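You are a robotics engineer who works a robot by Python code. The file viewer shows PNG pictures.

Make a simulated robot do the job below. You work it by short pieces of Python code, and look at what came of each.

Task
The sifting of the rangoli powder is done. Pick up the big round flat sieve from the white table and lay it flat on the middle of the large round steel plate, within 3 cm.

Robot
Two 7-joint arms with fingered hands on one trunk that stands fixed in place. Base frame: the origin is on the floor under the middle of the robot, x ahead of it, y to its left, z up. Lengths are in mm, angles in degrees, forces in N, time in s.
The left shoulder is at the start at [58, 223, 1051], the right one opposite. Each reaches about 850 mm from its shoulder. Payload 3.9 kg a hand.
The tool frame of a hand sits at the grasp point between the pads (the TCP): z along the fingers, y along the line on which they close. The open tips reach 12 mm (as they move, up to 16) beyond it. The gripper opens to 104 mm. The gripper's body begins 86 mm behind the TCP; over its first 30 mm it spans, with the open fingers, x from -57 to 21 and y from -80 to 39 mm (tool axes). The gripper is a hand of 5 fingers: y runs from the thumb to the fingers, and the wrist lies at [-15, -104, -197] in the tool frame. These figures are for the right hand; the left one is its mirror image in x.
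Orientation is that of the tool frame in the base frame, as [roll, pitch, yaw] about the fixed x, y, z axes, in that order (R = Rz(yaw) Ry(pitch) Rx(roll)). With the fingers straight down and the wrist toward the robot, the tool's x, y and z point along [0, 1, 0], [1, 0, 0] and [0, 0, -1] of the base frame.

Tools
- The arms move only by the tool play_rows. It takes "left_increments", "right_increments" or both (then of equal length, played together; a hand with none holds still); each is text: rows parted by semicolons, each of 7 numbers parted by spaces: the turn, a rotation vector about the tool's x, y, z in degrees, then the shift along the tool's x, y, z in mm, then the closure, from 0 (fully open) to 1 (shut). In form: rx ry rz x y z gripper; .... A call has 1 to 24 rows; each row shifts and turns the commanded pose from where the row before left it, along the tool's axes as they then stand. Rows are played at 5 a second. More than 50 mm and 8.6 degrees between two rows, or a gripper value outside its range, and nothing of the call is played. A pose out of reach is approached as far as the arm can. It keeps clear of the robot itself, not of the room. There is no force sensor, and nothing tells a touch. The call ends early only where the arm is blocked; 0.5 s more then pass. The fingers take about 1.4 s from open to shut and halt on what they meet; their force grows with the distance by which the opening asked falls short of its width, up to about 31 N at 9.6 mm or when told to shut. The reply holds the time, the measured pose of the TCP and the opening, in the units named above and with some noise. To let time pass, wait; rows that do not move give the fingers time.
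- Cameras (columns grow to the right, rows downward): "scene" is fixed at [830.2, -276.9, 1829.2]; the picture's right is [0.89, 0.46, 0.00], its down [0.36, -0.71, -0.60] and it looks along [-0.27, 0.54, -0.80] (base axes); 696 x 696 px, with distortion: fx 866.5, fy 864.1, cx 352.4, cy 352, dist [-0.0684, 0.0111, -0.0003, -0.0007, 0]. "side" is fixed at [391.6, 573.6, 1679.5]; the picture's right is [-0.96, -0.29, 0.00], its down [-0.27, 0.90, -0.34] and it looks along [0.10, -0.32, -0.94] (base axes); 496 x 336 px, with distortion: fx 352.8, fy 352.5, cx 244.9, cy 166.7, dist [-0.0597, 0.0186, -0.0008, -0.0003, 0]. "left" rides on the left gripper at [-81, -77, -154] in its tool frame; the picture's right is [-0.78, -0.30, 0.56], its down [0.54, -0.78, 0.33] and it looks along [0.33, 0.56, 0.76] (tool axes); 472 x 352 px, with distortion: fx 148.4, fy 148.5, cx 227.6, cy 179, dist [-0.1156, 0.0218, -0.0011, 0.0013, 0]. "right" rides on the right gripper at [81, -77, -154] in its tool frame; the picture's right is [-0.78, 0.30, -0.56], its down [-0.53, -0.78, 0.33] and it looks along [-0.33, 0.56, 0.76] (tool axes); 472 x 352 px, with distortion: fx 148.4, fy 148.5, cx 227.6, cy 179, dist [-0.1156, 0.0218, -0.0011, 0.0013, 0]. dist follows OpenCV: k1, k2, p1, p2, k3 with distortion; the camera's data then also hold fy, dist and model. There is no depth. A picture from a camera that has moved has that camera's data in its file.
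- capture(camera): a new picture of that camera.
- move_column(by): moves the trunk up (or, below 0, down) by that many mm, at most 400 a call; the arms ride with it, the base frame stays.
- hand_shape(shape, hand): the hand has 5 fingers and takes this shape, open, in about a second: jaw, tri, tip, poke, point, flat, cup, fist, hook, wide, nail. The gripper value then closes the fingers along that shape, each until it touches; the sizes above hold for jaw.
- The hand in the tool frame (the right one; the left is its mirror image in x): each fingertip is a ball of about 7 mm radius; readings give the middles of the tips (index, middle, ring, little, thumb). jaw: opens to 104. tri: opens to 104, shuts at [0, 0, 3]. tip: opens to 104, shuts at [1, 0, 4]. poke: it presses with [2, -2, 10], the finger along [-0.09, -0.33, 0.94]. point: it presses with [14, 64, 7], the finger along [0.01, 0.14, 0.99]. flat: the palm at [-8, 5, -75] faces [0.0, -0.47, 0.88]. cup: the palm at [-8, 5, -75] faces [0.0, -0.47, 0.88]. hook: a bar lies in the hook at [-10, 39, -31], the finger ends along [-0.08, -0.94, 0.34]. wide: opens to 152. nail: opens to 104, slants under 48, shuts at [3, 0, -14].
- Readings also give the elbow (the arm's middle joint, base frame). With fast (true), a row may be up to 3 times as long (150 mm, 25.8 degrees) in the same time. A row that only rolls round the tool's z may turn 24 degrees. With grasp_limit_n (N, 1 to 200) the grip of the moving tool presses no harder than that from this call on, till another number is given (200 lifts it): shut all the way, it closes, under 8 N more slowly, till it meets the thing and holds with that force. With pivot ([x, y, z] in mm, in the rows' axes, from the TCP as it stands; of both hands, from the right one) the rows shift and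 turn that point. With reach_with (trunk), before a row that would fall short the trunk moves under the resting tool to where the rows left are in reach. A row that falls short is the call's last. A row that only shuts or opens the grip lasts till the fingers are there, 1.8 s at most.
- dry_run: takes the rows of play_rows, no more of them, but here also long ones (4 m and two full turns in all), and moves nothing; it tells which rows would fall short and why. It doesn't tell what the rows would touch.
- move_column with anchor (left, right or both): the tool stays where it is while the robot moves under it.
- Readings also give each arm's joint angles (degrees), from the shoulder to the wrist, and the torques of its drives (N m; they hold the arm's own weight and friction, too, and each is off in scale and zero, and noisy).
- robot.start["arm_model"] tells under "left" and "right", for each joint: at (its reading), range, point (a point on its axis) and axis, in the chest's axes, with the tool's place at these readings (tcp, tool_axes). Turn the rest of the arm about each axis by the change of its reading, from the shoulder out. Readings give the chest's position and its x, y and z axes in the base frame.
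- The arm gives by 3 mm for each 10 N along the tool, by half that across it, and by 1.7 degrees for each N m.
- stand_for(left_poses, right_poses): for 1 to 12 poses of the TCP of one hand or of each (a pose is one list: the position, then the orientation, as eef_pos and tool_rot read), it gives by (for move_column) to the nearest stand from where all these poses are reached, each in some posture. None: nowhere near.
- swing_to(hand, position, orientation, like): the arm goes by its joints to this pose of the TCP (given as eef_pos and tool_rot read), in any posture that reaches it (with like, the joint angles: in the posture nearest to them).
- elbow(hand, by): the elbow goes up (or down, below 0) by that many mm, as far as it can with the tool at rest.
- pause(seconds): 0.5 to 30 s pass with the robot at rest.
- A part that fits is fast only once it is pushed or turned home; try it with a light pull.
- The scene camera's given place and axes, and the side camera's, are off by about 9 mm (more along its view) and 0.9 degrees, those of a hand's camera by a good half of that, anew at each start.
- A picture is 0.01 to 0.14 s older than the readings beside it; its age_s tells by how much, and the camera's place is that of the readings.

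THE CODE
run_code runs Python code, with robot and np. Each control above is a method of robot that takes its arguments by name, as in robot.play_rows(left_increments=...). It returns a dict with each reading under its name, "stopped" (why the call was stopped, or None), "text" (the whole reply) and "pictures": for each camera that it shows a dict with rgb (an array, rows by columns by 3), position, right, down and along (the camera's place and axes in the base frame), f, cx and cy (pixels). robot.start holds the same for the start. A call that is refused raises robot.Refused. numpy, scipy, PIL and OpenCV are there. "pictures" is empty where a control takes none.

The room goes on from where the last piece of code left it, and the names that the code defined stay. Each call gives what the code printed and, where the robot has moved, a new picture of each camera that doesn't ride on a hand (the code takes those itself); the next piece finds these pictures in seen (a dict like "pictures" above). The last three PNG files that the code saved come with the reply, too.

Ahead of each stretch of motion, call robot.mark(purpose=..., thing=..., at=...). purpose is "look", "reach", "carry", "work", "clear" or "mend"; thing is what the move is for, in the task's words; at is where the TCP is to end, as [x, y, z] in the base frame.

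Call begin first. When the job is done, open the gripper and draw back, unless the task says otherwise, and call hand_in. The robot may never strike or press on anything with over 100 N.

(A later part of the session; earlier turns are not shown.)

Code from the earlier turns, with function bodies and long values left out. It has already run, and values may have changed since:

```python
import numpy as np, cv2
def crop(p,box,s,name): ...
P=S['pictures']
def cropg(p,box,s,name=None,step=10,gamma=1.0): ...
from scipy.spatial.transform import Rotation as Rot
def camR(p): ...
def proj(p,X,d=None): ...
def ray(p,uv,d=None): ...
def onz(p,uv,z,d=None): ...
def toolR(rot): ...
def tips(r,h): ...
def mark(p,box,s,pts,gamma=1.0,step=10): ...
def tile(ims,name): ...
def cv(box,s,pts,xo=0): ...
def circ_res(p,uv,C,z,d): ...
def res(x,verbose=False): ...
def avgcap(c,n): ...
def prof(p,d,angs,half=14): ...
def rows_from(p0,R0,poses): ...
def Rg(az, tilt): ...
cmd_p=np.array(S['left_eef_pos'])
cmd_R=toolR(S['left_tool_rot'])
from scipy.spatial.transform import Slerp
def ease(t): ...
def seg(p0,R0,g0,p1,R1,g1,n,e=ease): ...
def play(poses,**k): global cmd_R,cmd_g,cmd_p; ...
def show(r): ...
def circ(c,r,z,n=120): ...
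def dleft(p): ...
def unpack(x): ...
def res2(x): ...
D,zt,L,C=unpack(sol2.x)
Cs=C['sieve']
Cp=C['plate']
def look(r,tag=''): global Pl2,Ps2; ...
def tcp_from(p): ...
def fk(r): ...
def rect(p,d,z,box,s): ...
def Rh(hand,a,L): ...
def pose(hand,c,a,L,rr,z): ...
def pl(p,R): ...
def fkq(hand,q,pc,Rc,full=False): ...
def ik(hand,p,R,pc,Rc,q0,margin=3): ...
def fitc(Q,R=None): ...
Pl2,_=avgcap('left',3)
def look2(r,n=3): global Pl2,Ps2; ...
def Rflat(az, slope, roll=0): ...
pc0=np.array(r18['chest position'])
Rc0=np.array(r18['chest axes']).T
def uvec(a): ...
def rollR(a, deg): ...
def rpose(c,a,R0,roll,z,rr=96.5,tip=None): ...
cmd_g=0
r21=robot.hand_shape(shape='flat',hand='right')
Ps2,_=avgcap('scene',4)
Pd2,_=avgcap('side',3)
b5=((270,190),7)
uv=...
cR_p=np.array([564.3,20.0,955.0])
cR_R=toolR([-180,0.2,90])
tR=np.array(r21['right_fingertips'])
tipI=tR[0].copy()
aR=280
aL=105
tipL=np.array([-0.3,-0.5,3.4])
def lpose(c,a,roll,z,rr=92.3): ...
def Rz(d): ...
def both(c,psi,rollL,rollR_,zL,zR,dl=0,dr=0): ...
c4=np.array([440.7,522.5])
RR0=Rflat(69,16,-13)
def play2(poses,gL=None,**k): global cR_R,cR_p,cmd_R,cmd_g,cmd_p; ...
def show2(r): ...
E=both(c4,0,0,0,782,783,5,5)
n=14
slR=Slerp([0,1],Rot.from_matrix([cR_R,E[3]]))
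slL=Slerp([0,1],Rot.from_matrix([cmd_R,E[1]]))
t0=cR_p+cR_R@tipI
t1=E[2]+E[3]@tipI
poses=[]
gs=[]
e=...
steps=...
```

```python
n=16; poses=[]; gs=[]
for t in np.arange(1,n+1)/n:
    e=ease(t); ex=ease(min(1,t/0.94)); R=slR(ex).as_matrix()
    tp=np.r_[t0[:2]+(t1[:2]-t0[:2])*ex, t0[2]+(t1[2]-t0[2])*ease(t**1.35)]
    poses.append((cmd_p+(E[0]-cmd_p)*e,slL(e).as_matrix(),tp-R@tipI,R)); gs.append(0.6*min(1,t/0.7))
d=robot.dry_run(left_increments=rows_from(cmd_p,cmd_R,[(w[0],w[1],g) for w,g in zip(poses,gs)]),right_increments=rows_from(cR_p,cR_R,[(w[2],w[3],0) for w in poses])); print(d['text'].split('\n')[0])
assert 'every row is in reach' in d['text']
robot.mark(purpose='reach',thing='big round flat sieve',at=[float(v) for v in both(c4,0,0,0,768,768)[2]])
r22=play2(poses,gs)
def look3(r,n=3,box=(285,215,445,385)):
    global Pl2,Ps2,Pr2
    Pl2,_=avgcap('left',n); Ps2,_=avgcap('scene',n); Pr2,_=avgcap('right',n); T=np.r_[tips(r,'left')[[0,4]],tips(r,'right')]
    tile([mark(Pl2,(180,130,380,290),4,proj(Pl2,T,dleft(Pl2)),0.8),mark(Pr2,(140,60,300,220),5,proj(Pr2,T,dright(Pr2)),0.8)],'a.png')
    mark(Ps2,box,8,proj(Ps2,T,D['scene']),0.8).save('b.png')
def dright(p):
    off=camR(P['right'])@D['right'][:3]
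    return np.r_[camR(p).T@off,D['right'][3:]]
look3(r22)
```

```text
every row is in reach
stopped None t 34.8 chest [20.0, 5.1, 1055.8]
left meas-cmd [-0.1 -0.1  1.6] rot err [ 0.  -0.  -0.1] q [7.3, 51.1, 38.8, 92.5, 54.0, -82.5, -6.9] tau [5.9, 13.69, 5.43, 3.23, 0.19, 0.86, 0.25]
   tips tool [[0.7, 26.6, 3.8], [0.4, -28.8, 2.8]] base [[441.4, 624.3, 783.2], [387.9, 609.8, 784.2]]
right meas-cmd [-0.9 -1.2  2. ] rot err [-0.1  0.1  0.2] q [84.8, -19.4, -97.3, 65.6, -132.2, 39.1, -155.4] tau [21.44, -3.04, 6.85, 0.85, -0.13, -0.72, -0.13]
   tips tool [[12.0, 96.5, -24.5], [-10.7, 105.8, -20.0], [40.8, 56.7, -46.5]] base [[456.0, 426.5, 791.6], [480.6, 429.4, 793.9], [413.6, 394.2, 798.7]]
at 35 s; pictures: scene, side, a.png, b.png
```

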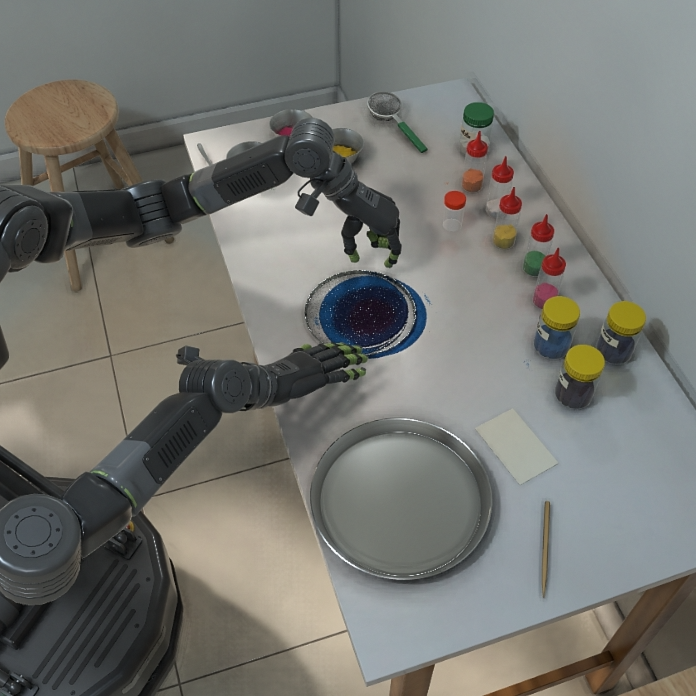

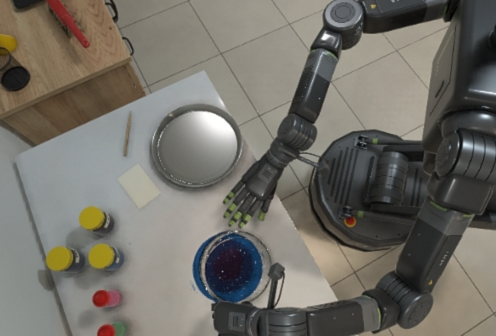

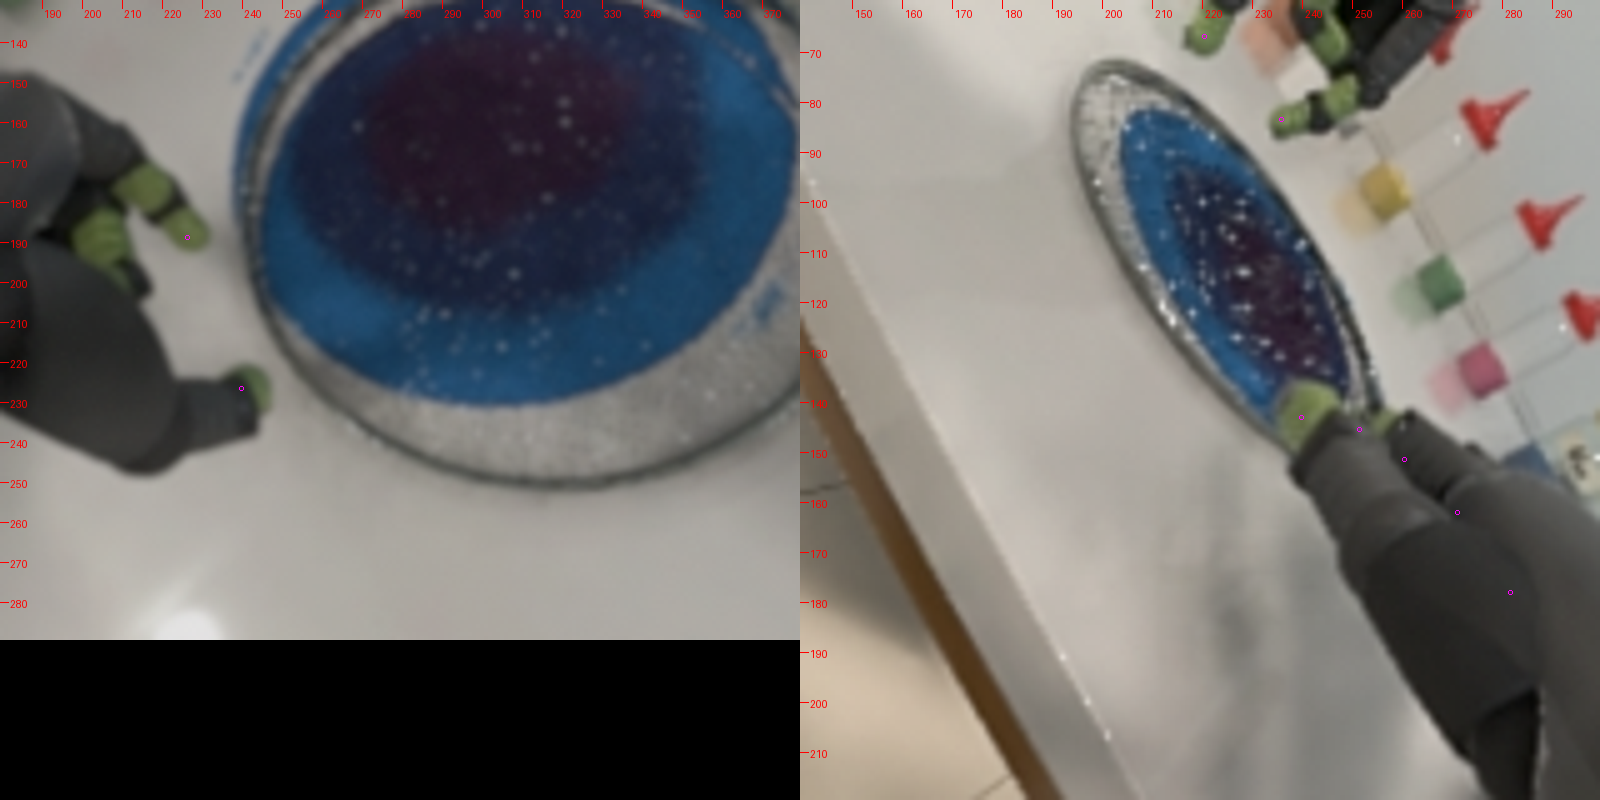

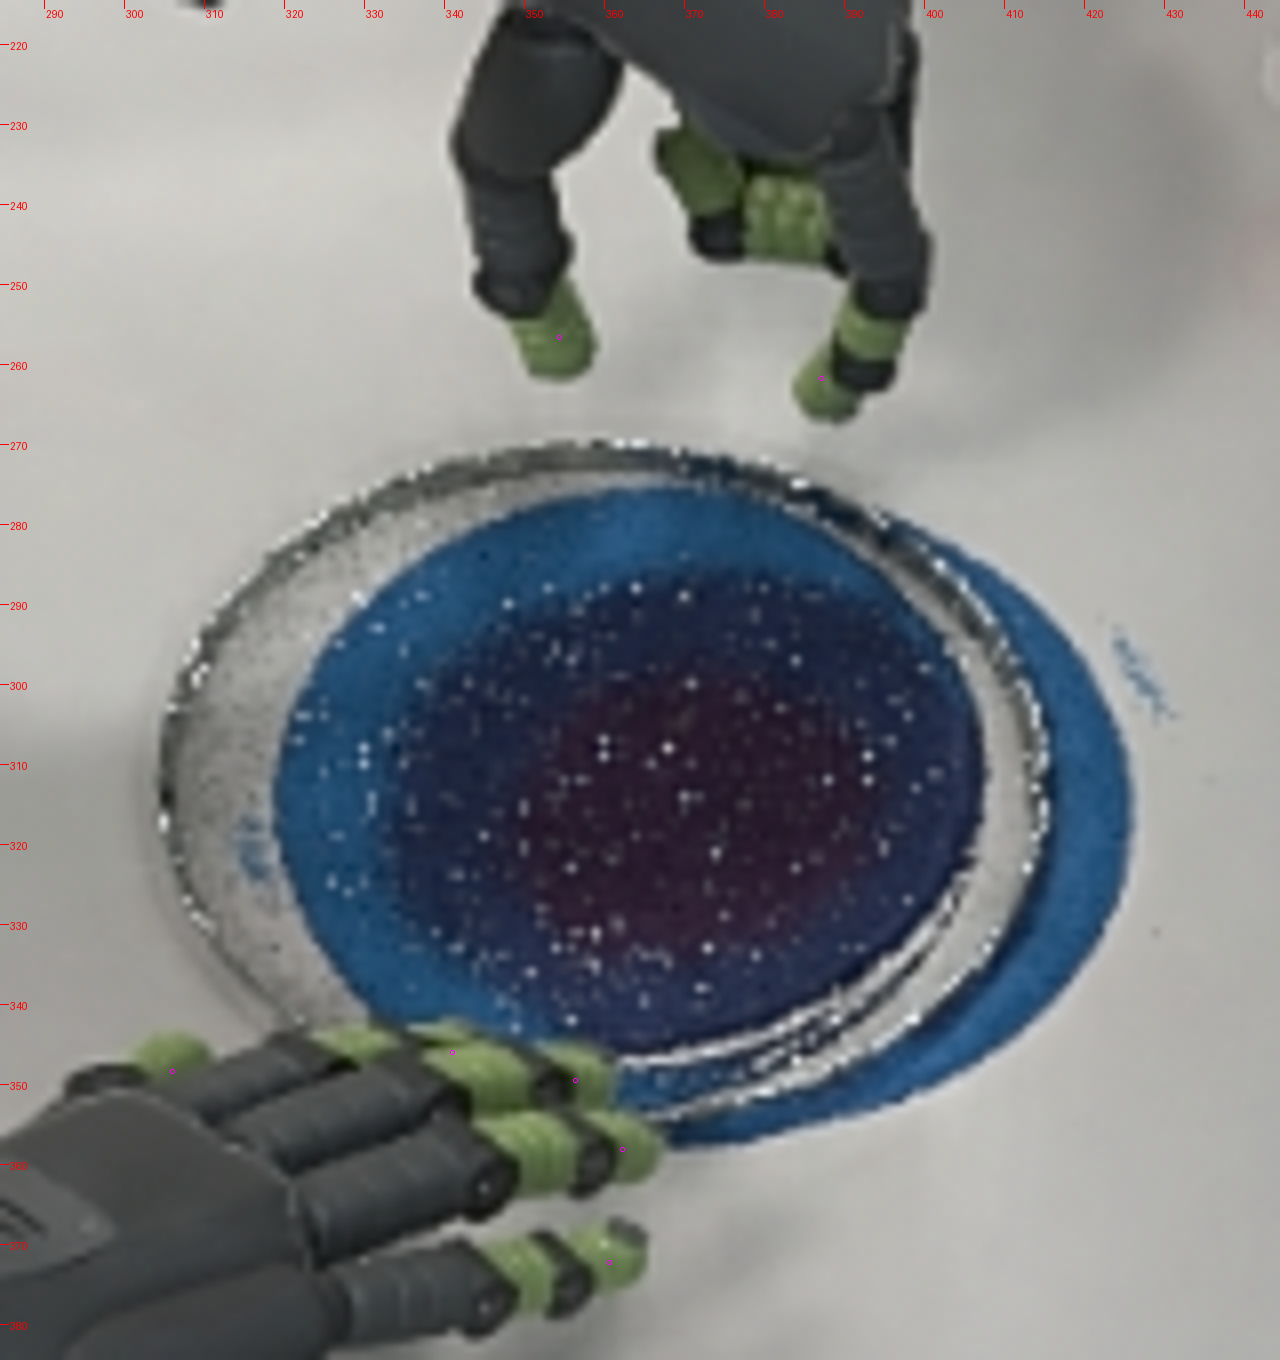

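```python
tipI=np.array([12.0,96.5,-24.0]); RR0=Rflat(69,18,-15); tipL=np.array([0.3,-0.9,3.4])
offL=np.array([-0.8,-0.6,0]); offR=np.array([-0.7,-0.9,0])
def both2(c,psi,rollL,rollR_,zL,zR,dl=0,dr=0):
    a,b,c_,d=both(c,psi,rollL,rollR_,zL,zR,dl,dr); return a-offL,b,c_-offR,d
def interp(E,n,e=ease):
    sa=Slerp([0,1],Rot.from_matrix([cmd_R,E[1]])); sb=Slerp([0,1],Rot.from_matrix([cR_R,E[3]]))
    return [(cmd_p+(E[0]-cmd_p)*e(t),sa(e(t)).as_matrix(),cR_p+(E[2]-cR_p)*e(t),sb(e(t)).as_matrix()) for t in np.arange(1,n+1)/n]
def rad(r):
    T=np.r_[tips(r,'left')[[0,4]],tips(r,'right')[[0,1]]]; print('radial Li,Lt,Ri,Rm',np.linalg.norm(T[:,:2]-c4,axis=1).round(1),'z',T[:,2].round(1))
r23=play2(interp(both2(c4,0,0,0,765.5,765.5,3.5,3.5),4,e=lambda t:1-(1-t)**2)); rad(r23); look3(r23)
```

```text
stopped None t 35.8 chest [19.9, 5.2, 1056.3]
left meas-cmd [-0.8 -1.1  4.1] rot err [ 0.  -0.  -0.2] q [6.7, 49.6, 38.1, 92.1, 53.2, -80.6, -7.5] tau [5.33, 12.44, 5.86, 3.32, 0.16, 0.86, 0.2]
   tips tool [[0.7, 26.6, 3.8], [0.4, -28.8, 2.8]] base [[442.4, 622.0, 769.2], [388.9, 607.6, 770.2]]
right meas-cmd [-1.4  0.1  2.6] rot err [0.3 0.4 0. ] q [82.7, -20.4, -97.8, 63.2, -132.7, 39.6, -158.3] tau [20.77, -4.29, 7.21, 0.47, -0.22, -0.69, -0.14]
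   tips tool [[12.0, 96.5, -24.5], [-10.7, 105.8, -20.0], [40.8, 56.7, -46.5]] base [[457.4, 425.2, 769.0], [482.0, 428.3, 771.6], [415.0, 392.8, 776.8]]
radial Li,Lt,Ri,Rm [ 99.5  99.6  98.7 102.8] z [769.2 770.2 769.  771.6]
at 36 s; pictures: scene, side, a.png, b.png
```

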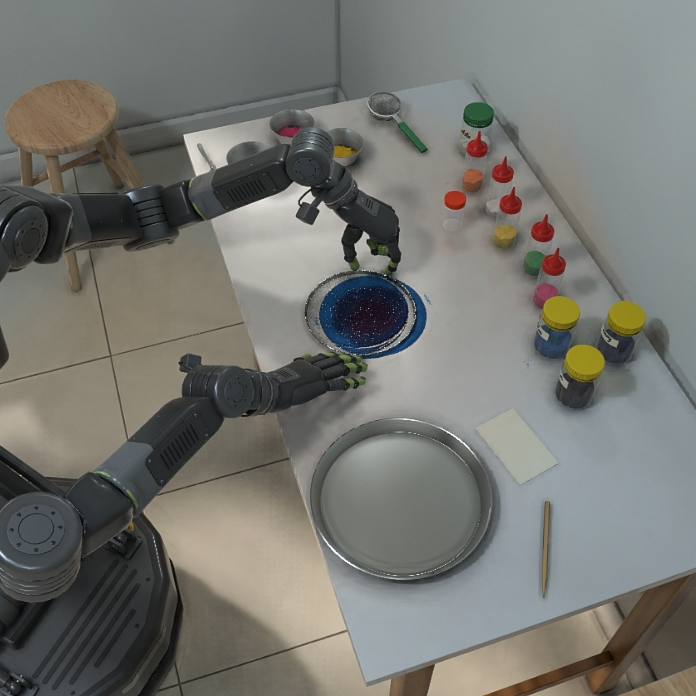

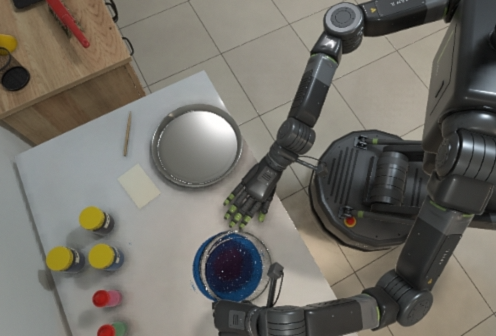

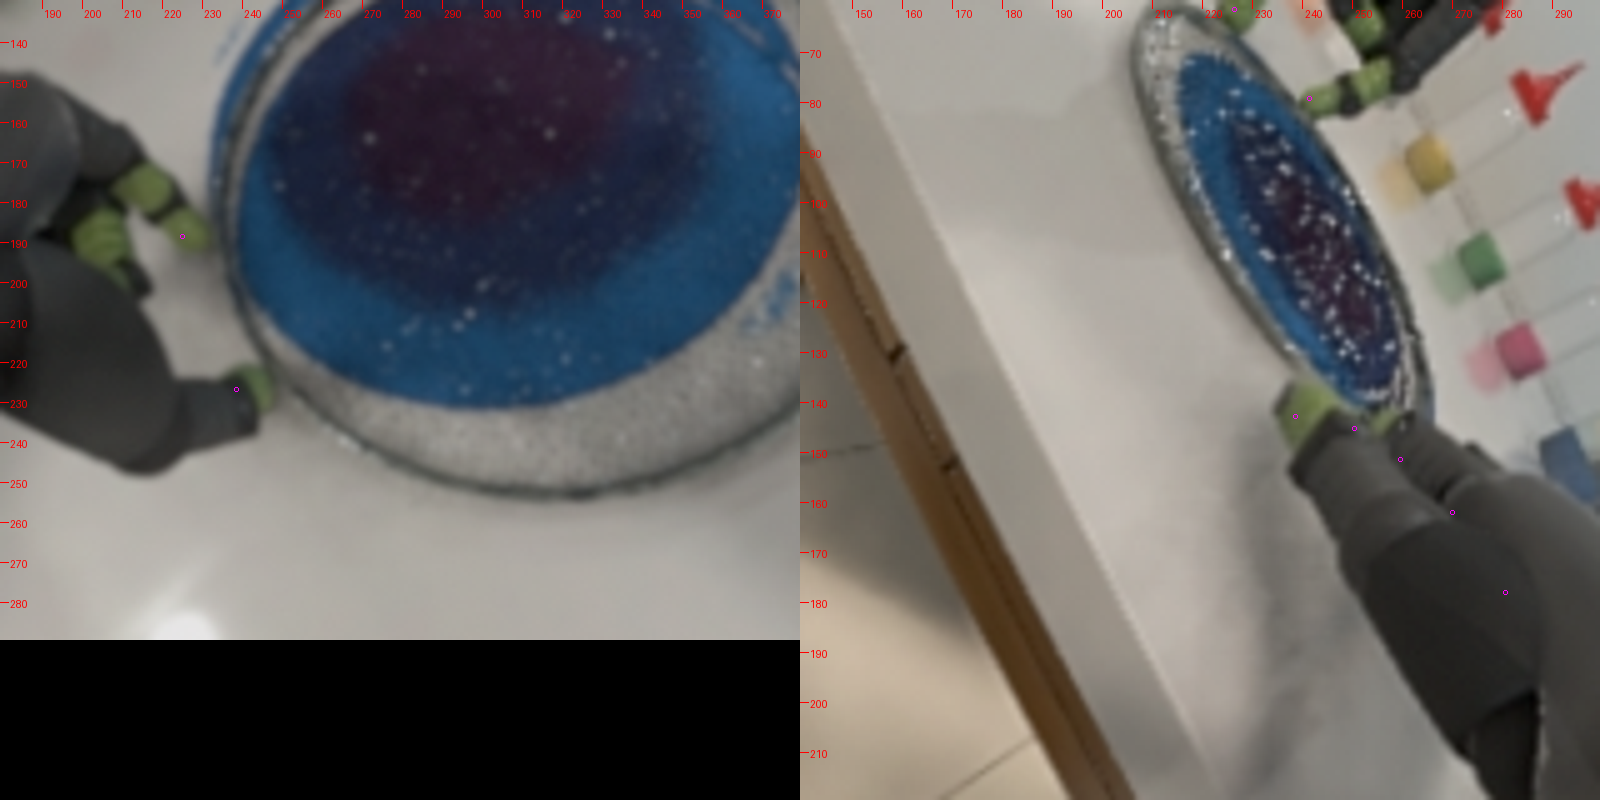

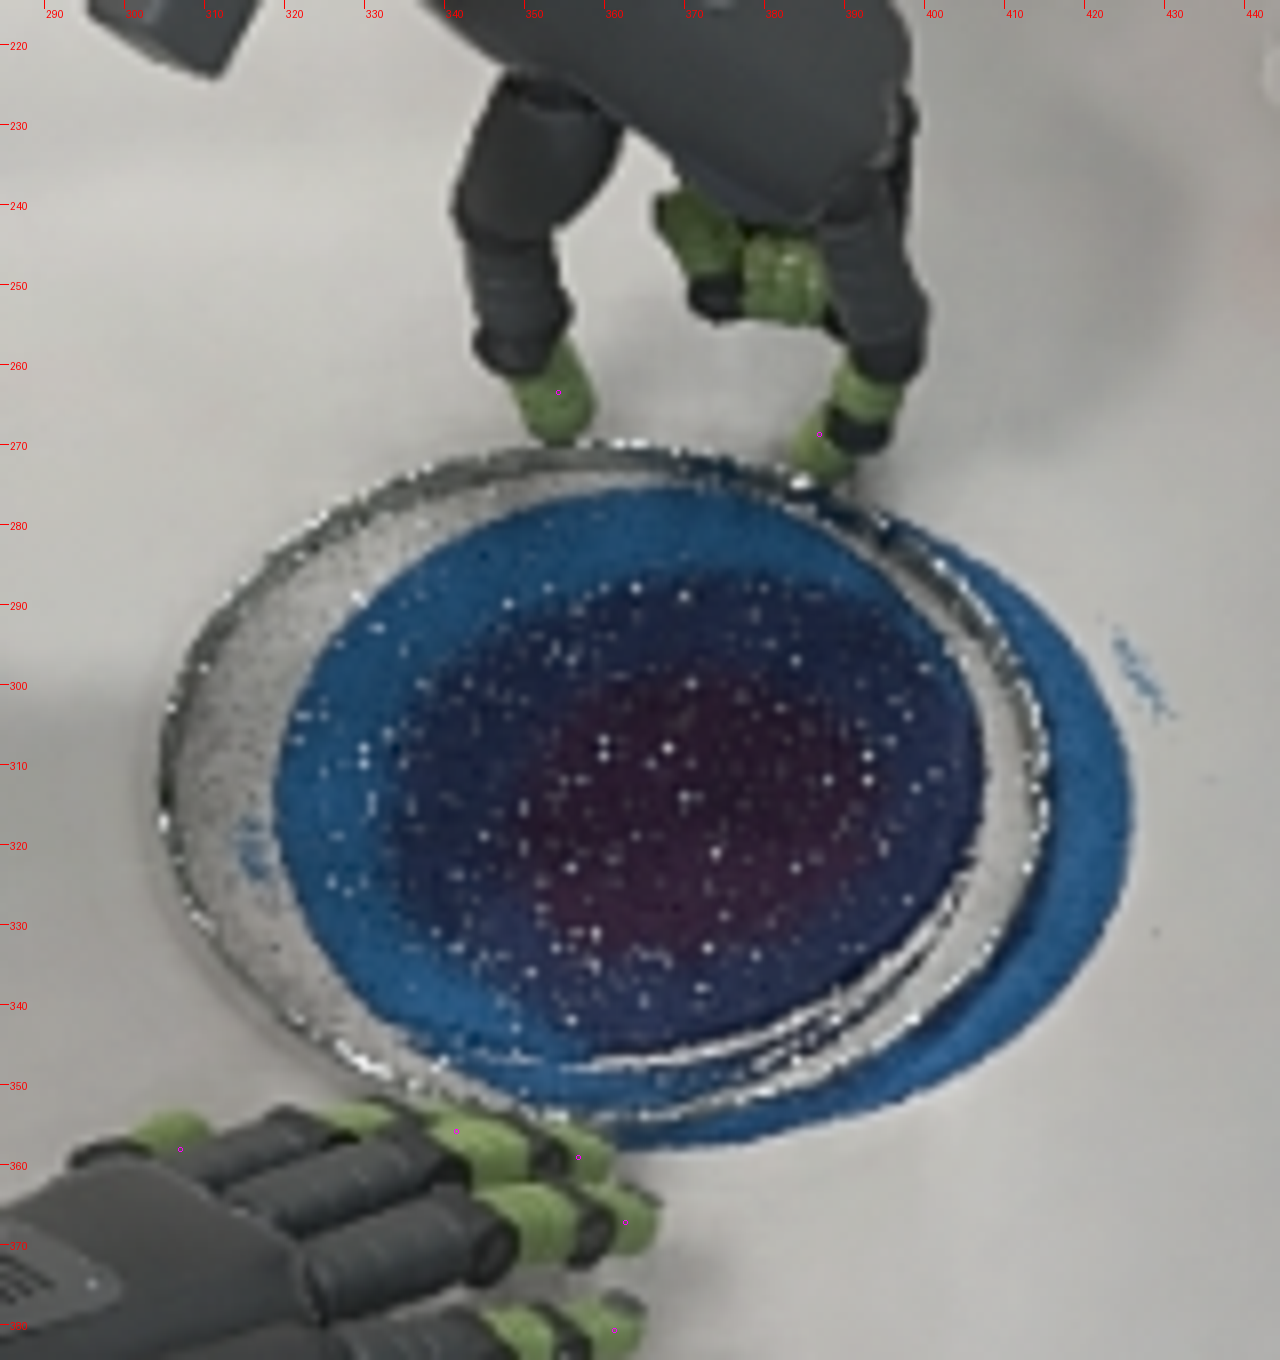

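```python
r24=play2(interp(both2(c4,0,0,0,763.2,763.0,2.0,2.5),2,e=lambda t:1-(1-t)**2)); rad(r24); look3(r24)
```

```text
stopped None t 36.6 chest [19.5, 4.3, 1055.4]
left meas-cmd [-0.5 -0.6  5.5] rot err [ 0.  -0.1 -0.2] q [6.8, 49.5, 38.0, 92.1, 53.1, -80.4, -7.5] tau [5.3, 12.68, 4.46, 2.96, 0.07, 0.51, 0.25]
   tips tool [[0.7, 26.6, 3.8], [0.4, -28.8, 2.8]] base [[443.1, 621.0, 768.3], [389.6, 606.6, 769.2]]
right meas-cmd [-3.3 -0.9  2.2] rot err [0.3 0.4 0. ] q [82.3, -20.7, -98.0, 62.7, -132.9, 39.4, -158.3] tau [20.22, -2.71, 7.0, 1.77, -0.24, -0.86, -0.07]
   tips tool [[12.0, 96.5, -24.5], [-10.7, 105.8, -20.0], [40.8, 56.7, -46.5]] base [[455.3, 425.2, 766.1], [479.9, 428.3, 768.7], [412.9, 392.8, 773.9]]
radial Li,Lt,Ri,Rm [ 98.5  98.4  98.4 102. ] z [768.3 769.2 766.1 768.7]
at 37 s; pictures: scene, side, a.png, b.png
```

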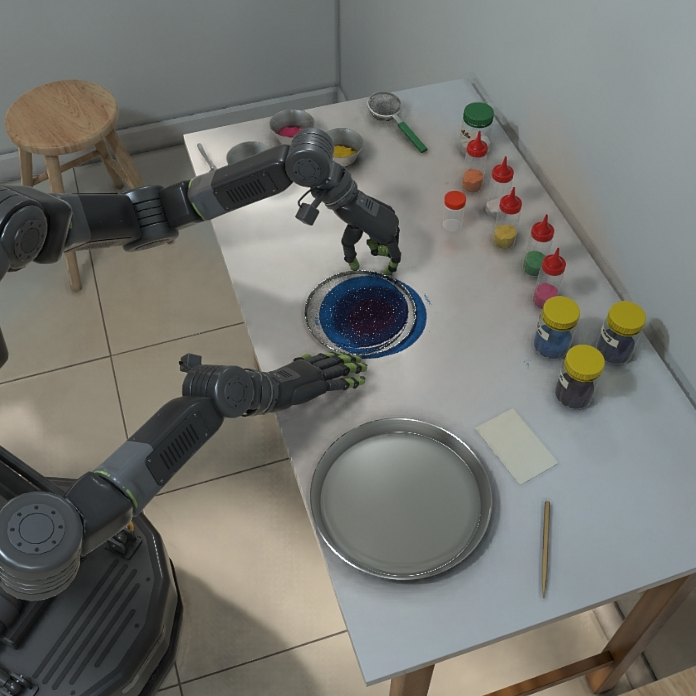

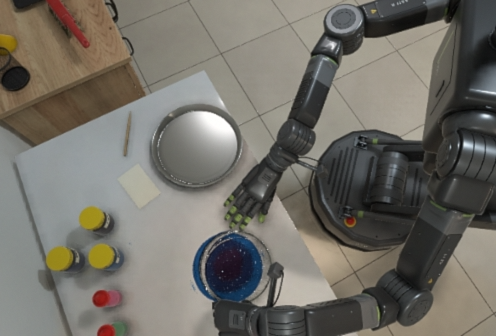

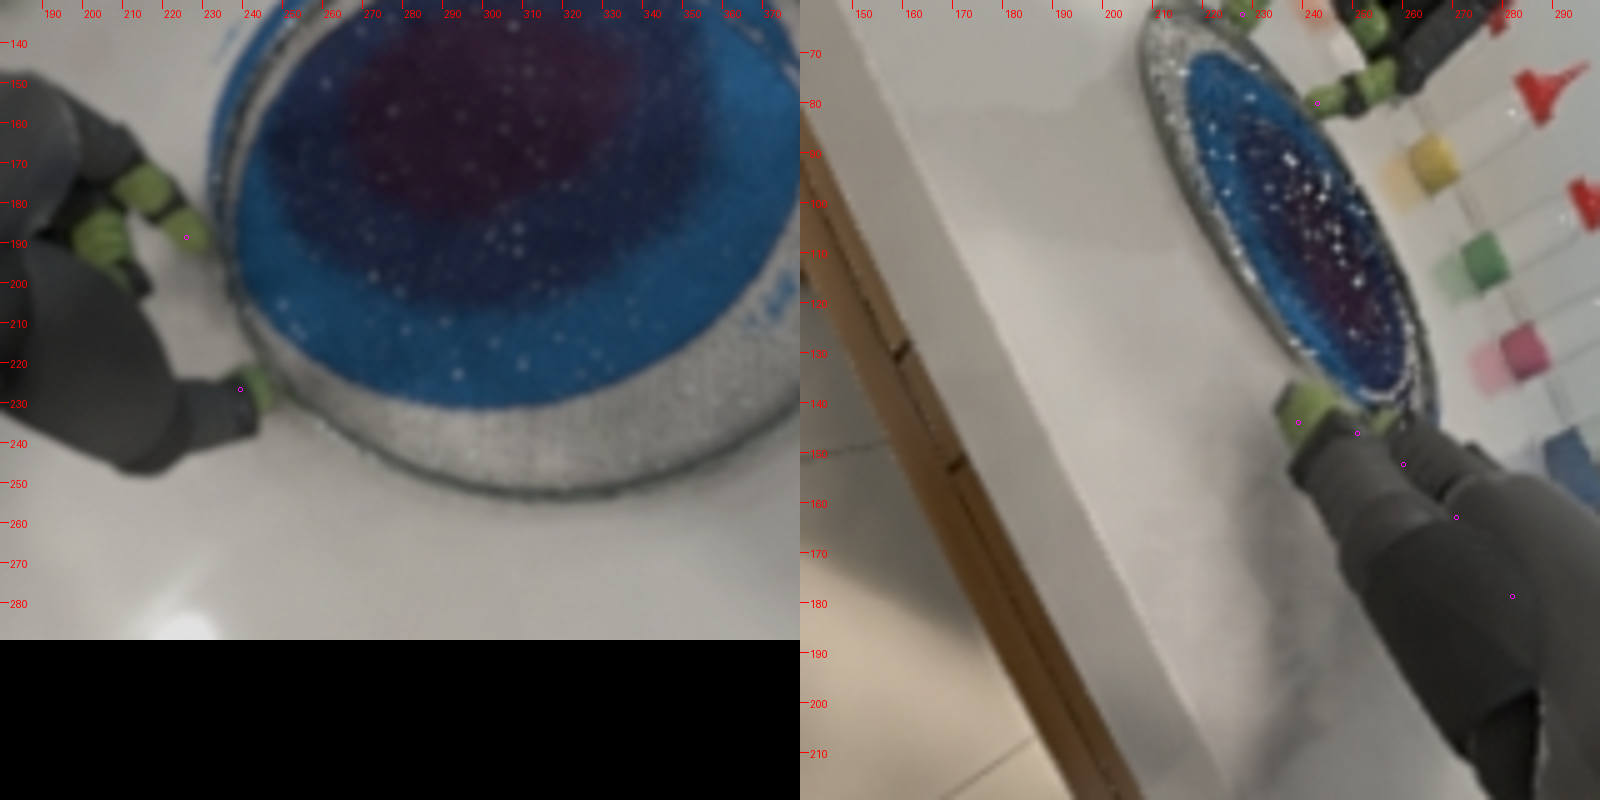

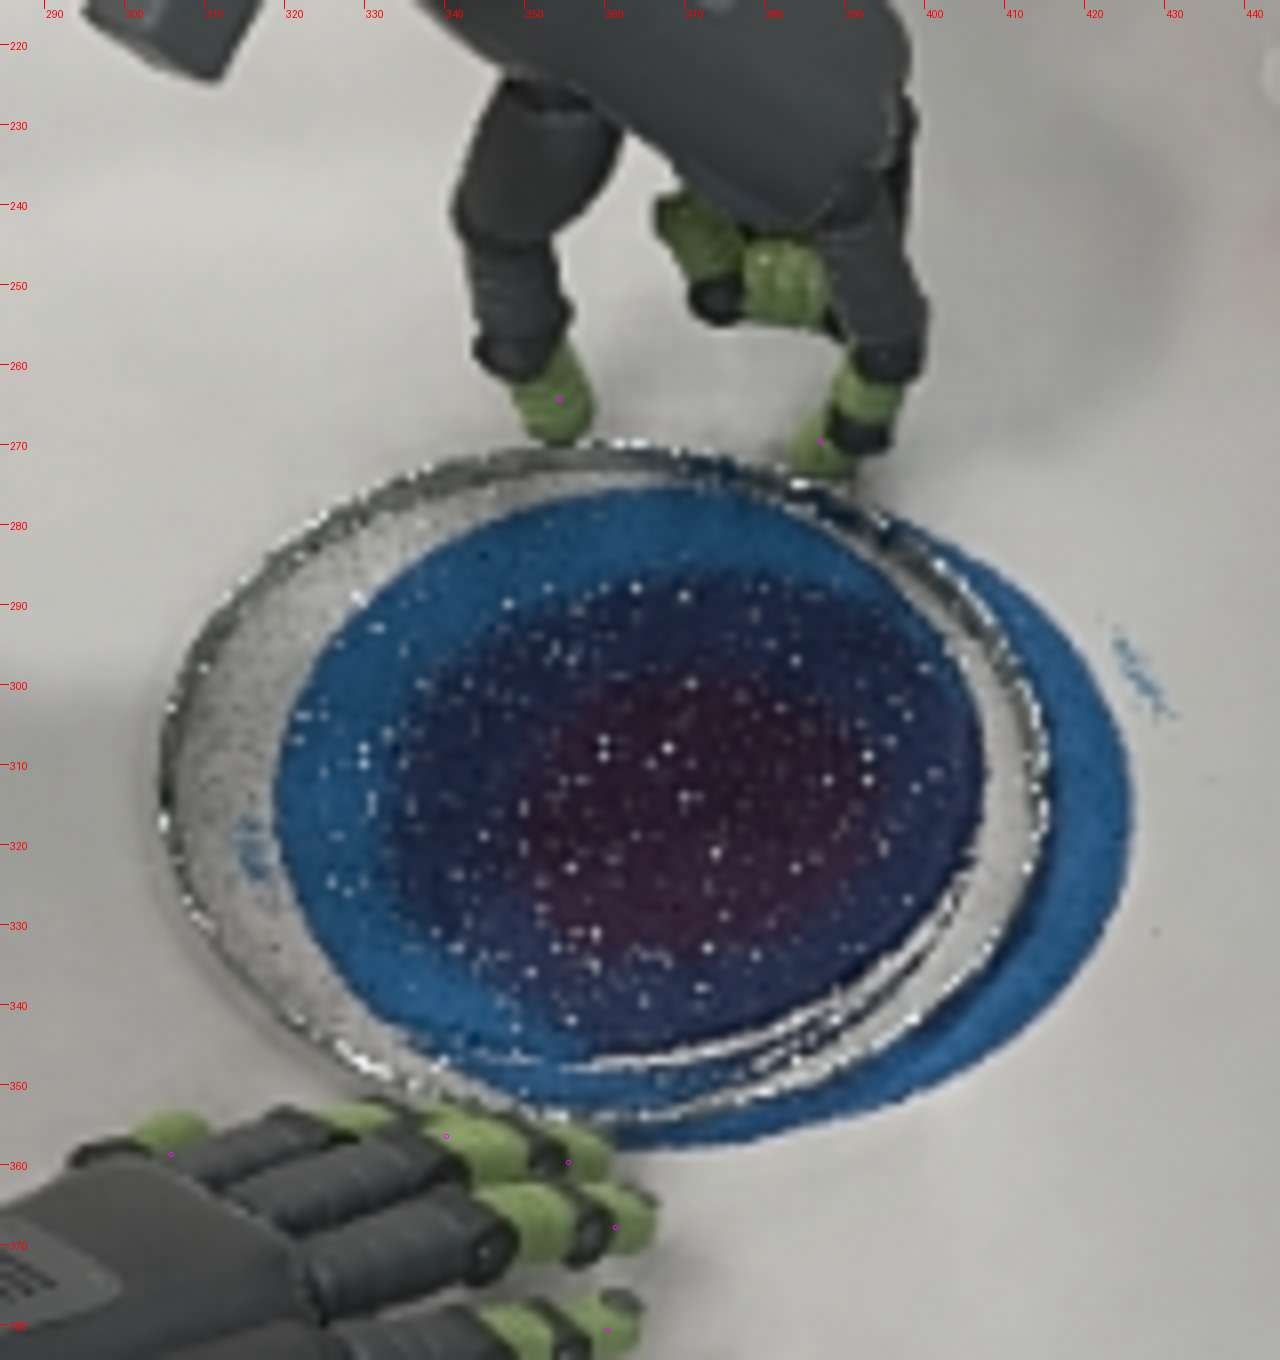

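```python
def Jtip(r,h,pt):
    _,_,pts,axs=fkq(h,r[h+'_joint angles'],np.array(r['chest position']),np.array(r['chest axes']).T,True)
    return np.array([np.cross(a,pt-p) for a,p in zip(axs,pts)])/1000
def dtau(r,ref):
    for h in ('left','right'):
        T=tips(r,h); pt=(T[0]+T[4])/2 if h=='left' else T[0]; J=Jtip(r,h,pt); u=uvec(aL if h=='left' else aR)
        d=np.array(r[h+'_joint torques'])-np.array(ref[h+'_joint torques']); w=1/np.array([.8,.8,.6,.6,.1,.1,.06])
        A=-np.c_[J@u,J[:,2]]; f=np.linalg.lstsq(A*w[:,None],d*w,rcond=None)[0]
        print(h,'dtau',d.round(2),'per N out',A[:,0].round(2),'per N up',A[:,1].round(2),'-> out, up',f.round(1))
dtau(r24,r23)
r25=play2(interp(both2(c4,0,0,0,763.4,762.6,-2.4,-2.2),3,e=lambda t:t)); rad(r25); dtau(r25,r23); look3(r25)
```

```text
left dtau [-0.03  0.24 -1.4  -0.36 -0.09 -0.35  0.05] per N out [ 0.07 -0.25 -0.24  0.2   0.22 -0.03  0.04] per N up [-0.36 -0.39 -0.28 -0.26 -0.04 -0.1  -0.01] -> out, up [0.2 2.5]
right dtau [-0.55  1.58 -0.21  1.3  -0.02 -0.17  0.07] per N out [-0.05 -0.56  0.13  0.24  0.02 -0.17 -0.01] per N up [-0.4   0.19 -0.44 -0.11  0.05  0.19 -0.03] -> out, up [-0.  -0.7]
stopped None t 37.7 chest [19.5, 4.2, 1055.4]
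left meas-cmd [-1.5 -1.6  5.4] rot err [ 0.1 -0.2 -0.1] q [6.6, 49.2, 37.9, 93.1, 52.6, -80.6, -6.7] tau [4.82, 11.72, 4.01, 3.64, 0.51, 0.47, 0.25]
   tips tool [[-0.5, 28.7, 4.4], [0.9, -29.1, 2.5]] base [[445.5, 615.2, 767.9], [389.3, 601.8, 769.6]]
right meas-cmd [-0.2 -0.8  2.9] rot err [ 0.5  0.3 -0.1] q [82.2, -21.4, -98.0, 61.5, -132.9, 38.9, -158.6] tau [20.94, -4.78, 6.37, 1.24, -0.13, -0.88, -0.12]
   tips tool [[11.1, 96.1, -23.6], [-10.7, 105.8, -20.0], [40.8, 56.7, -46.5]] base [[458.8, 429.2, 766.0], [482.4, 432.8, 769.4], [415.3, 397.5, 774.3]]
radial Li,Lt,Ri,Rm [92.8 94.5 95.  98.9] z [767.9 769.6 766.  769.4]
left dtau [-0.51 -0.72 -1.85  0.32  0.35 -0.39  0.05] per N out [ 0.07 -0.25 -0.25  0.2   0.22 -0.03  0.04] per N up [-0.36 -0.38 -0.29 -0.26 -0.04 -0.1  -0.01] -> out, up [2.1 2.7]
right dtau [ 0.17 -0.49 -0.84  0.77  0.09 -0.19  0.02] per N out [-0.05 -0.57  0.12  0.25  0.02 -0.17 -0.01] per N up [-0.4   0.19 -0.43 -0.11  0.05  0.19 -0.03] -> out, up [1.6 0.6]
at 38 s; pictures: scene, side, a.png, b.png
```

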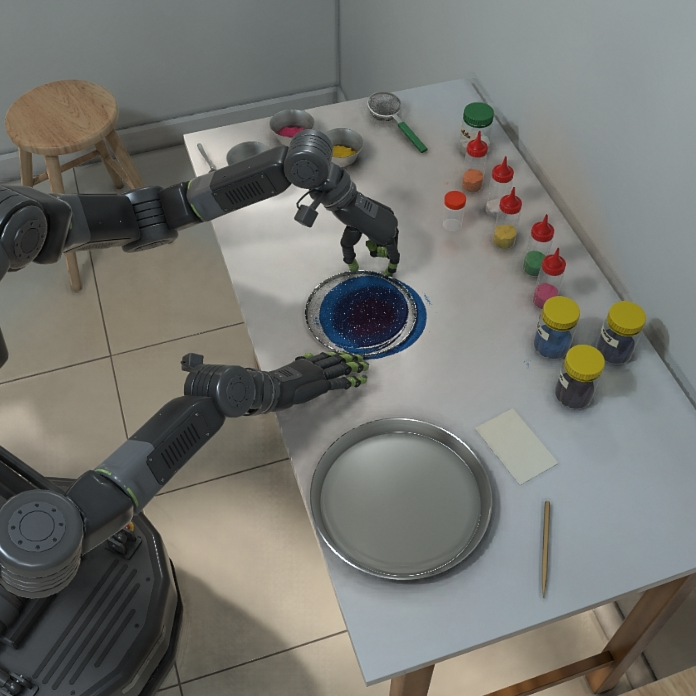

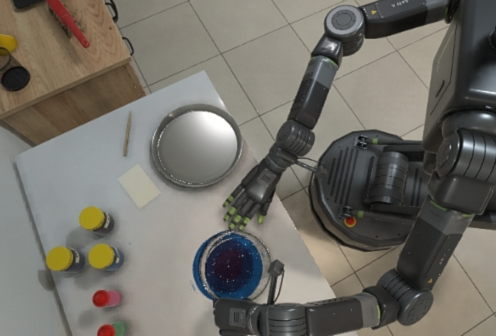

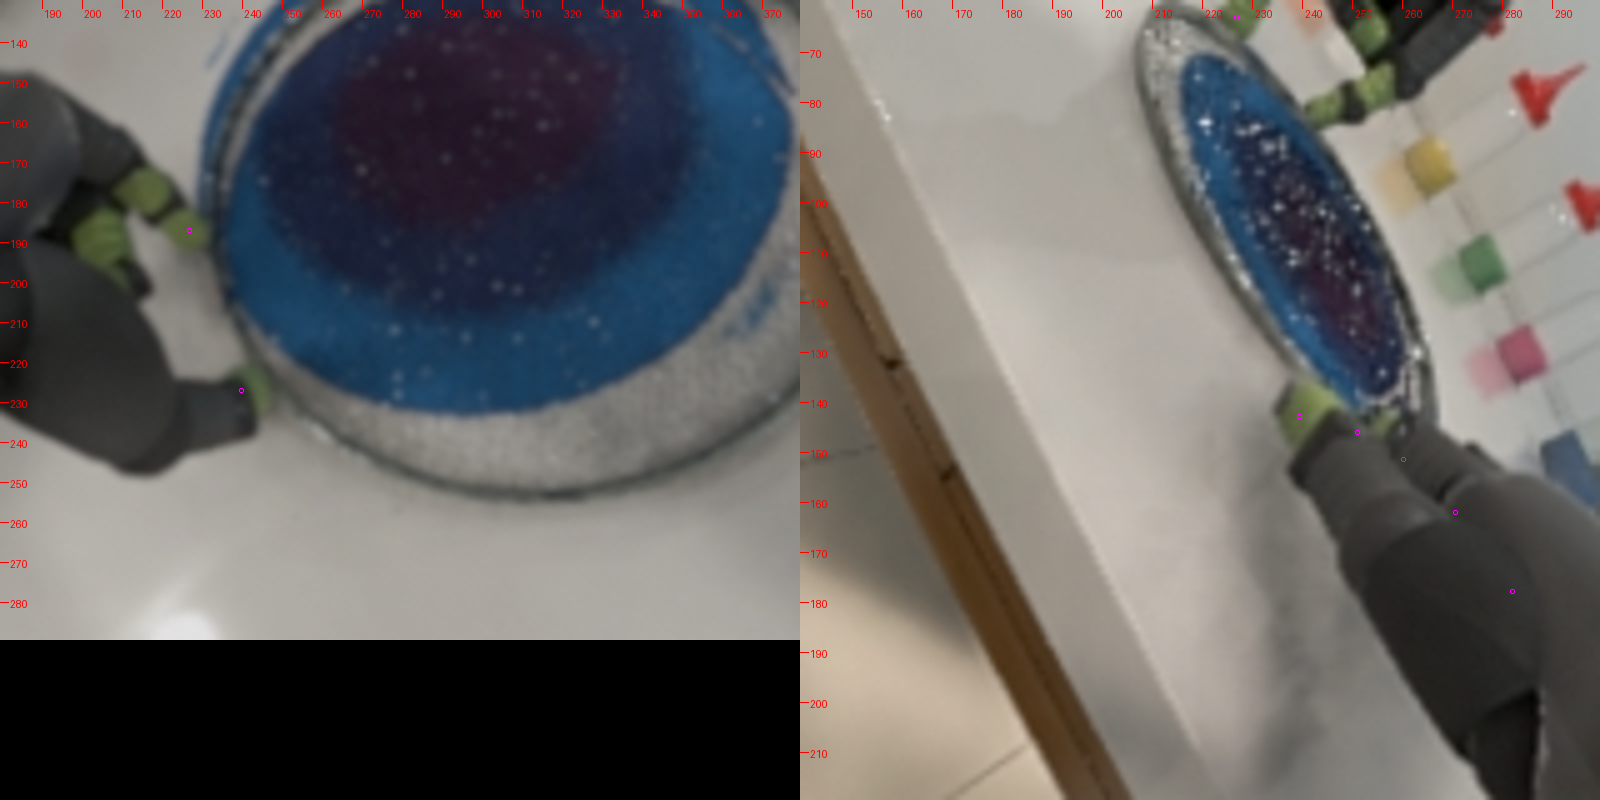

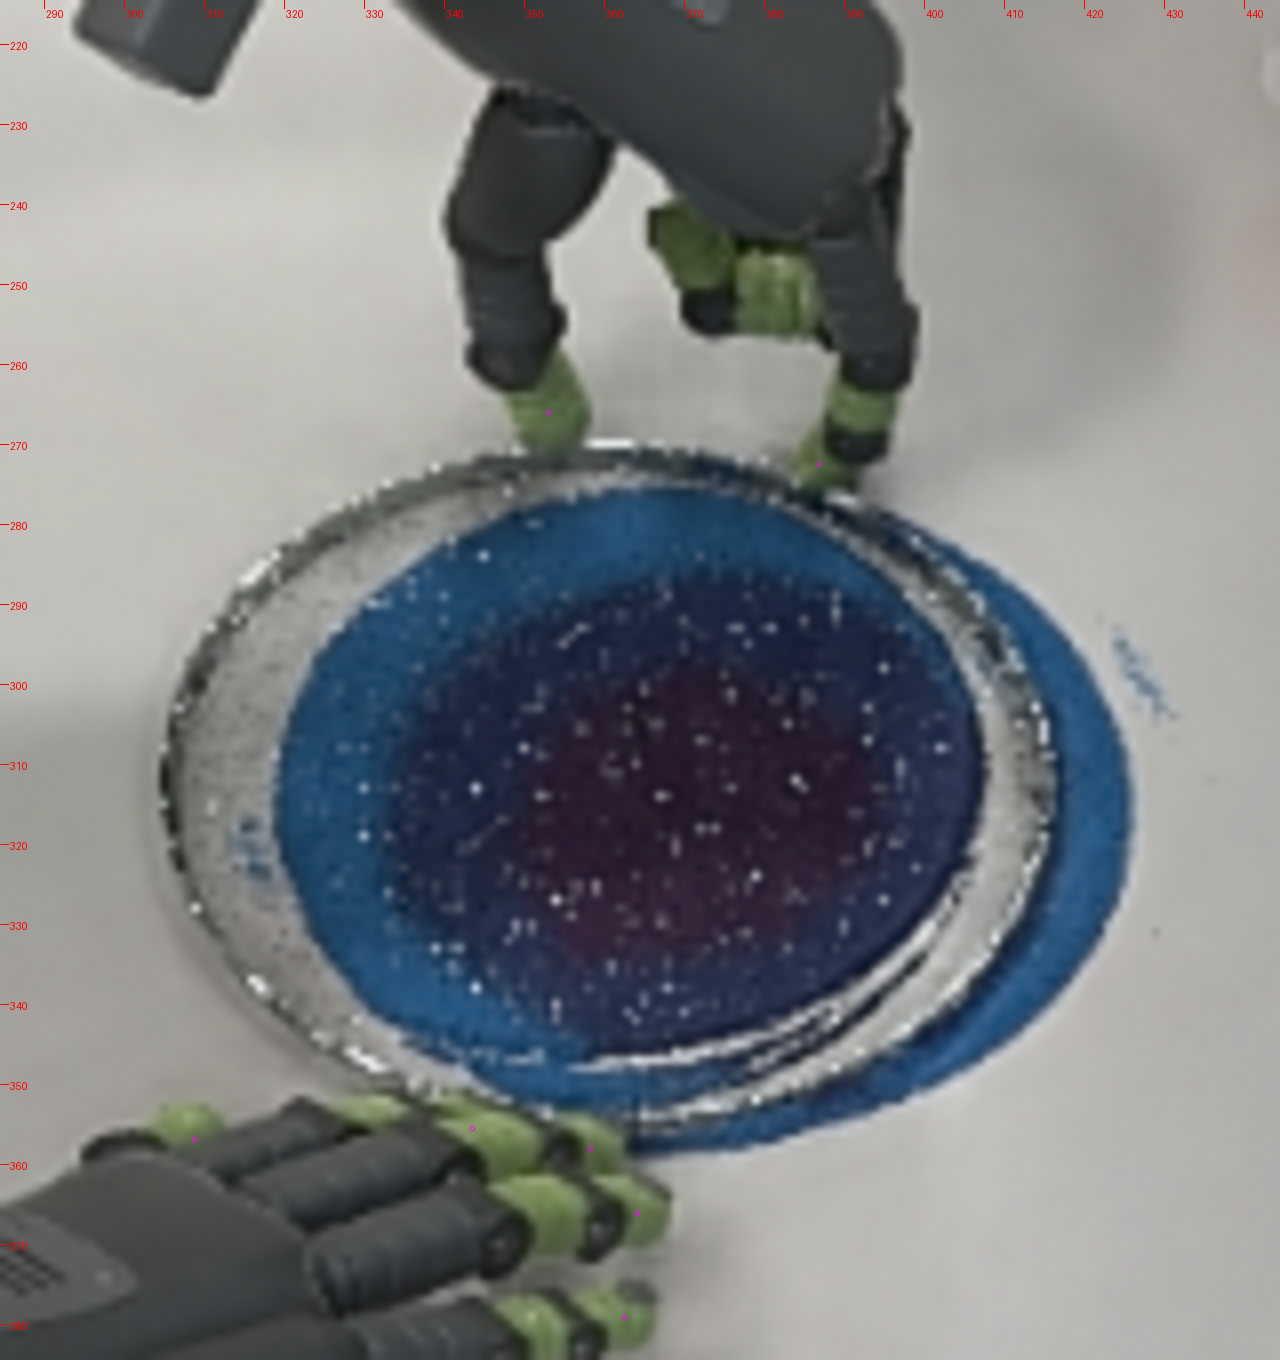

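```python
r26=play2(interp(both2(c4,0,0,0,763.4,762.0,-3.6,-3.6),1)); rad(r26); dtau(r26,r23); look3(r26)
```

```text
stopped None t 38.5 chest [19.3, 4.0, 1055.4]
left meas-cmd [-1.5  1.5  6.2] rot err [ 0.2 -0.   0. ] q [6.7, 49.3, 37.6, 92.9, 52.5, -80.5, -6.7] tau [4.05, 9.99, 3.43, 4.0, 1.02, 0.09, 0.26]
   tips tool [[-0.1, 24.5, 4.4], [0.8, -24.5, 2.0]] base [[441.7, 616.4, 768.7], [394.1, 604.7, 770.9]]
right meas-cmd [-0.3 -1.8  4.4] rot err [ 0.6 -0.  -0.3] q [82.1, -21.6, -98.1, 61.3, -133.3, 38.8, -158.2] tau [18.28, -4.26, 6.66, 2.18, -0.14, -0.93, -0.21]
   tips tool [[11.2, 95.1, -25.6], [-10.7, 105.8, -20.0], [40.8, 56.7, -46.5]] base [[457.6, 428.4, 768.8], [482.1, 433.1, 770.6], [414.9, 397.9, 775.1]]
radial Li,Lt,Ri,Rm [93.9 94.5 95.6 98.6] z [768.7 770.9 768.8 770.6]
left dtau [-1.28 -2.45 -2.43  0.68  0.86 -0.77  0.06] per N out [ 0.07 -0.25 -0.25  0.21  0.22 -0.03  0.04] per N up [-0.36 -0.39 -0.29 -0.26 -0.03 -0.1  -0.01] -> out, up [4.6 5. ]
right dtau [-2.49  0.03 -0.55  1.71  0.08 -0.24 -0.07] per N out [-0.05 -0.57  0.12  0.25  0.02 -0.17 -0.01] per N up [-0.4   0.19 -0.43 -0.11  0.05  0.19 -0.03] -> out, up [3.3 1.9]
at 38 s; pictures: scene, side, a.png, b.png
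```

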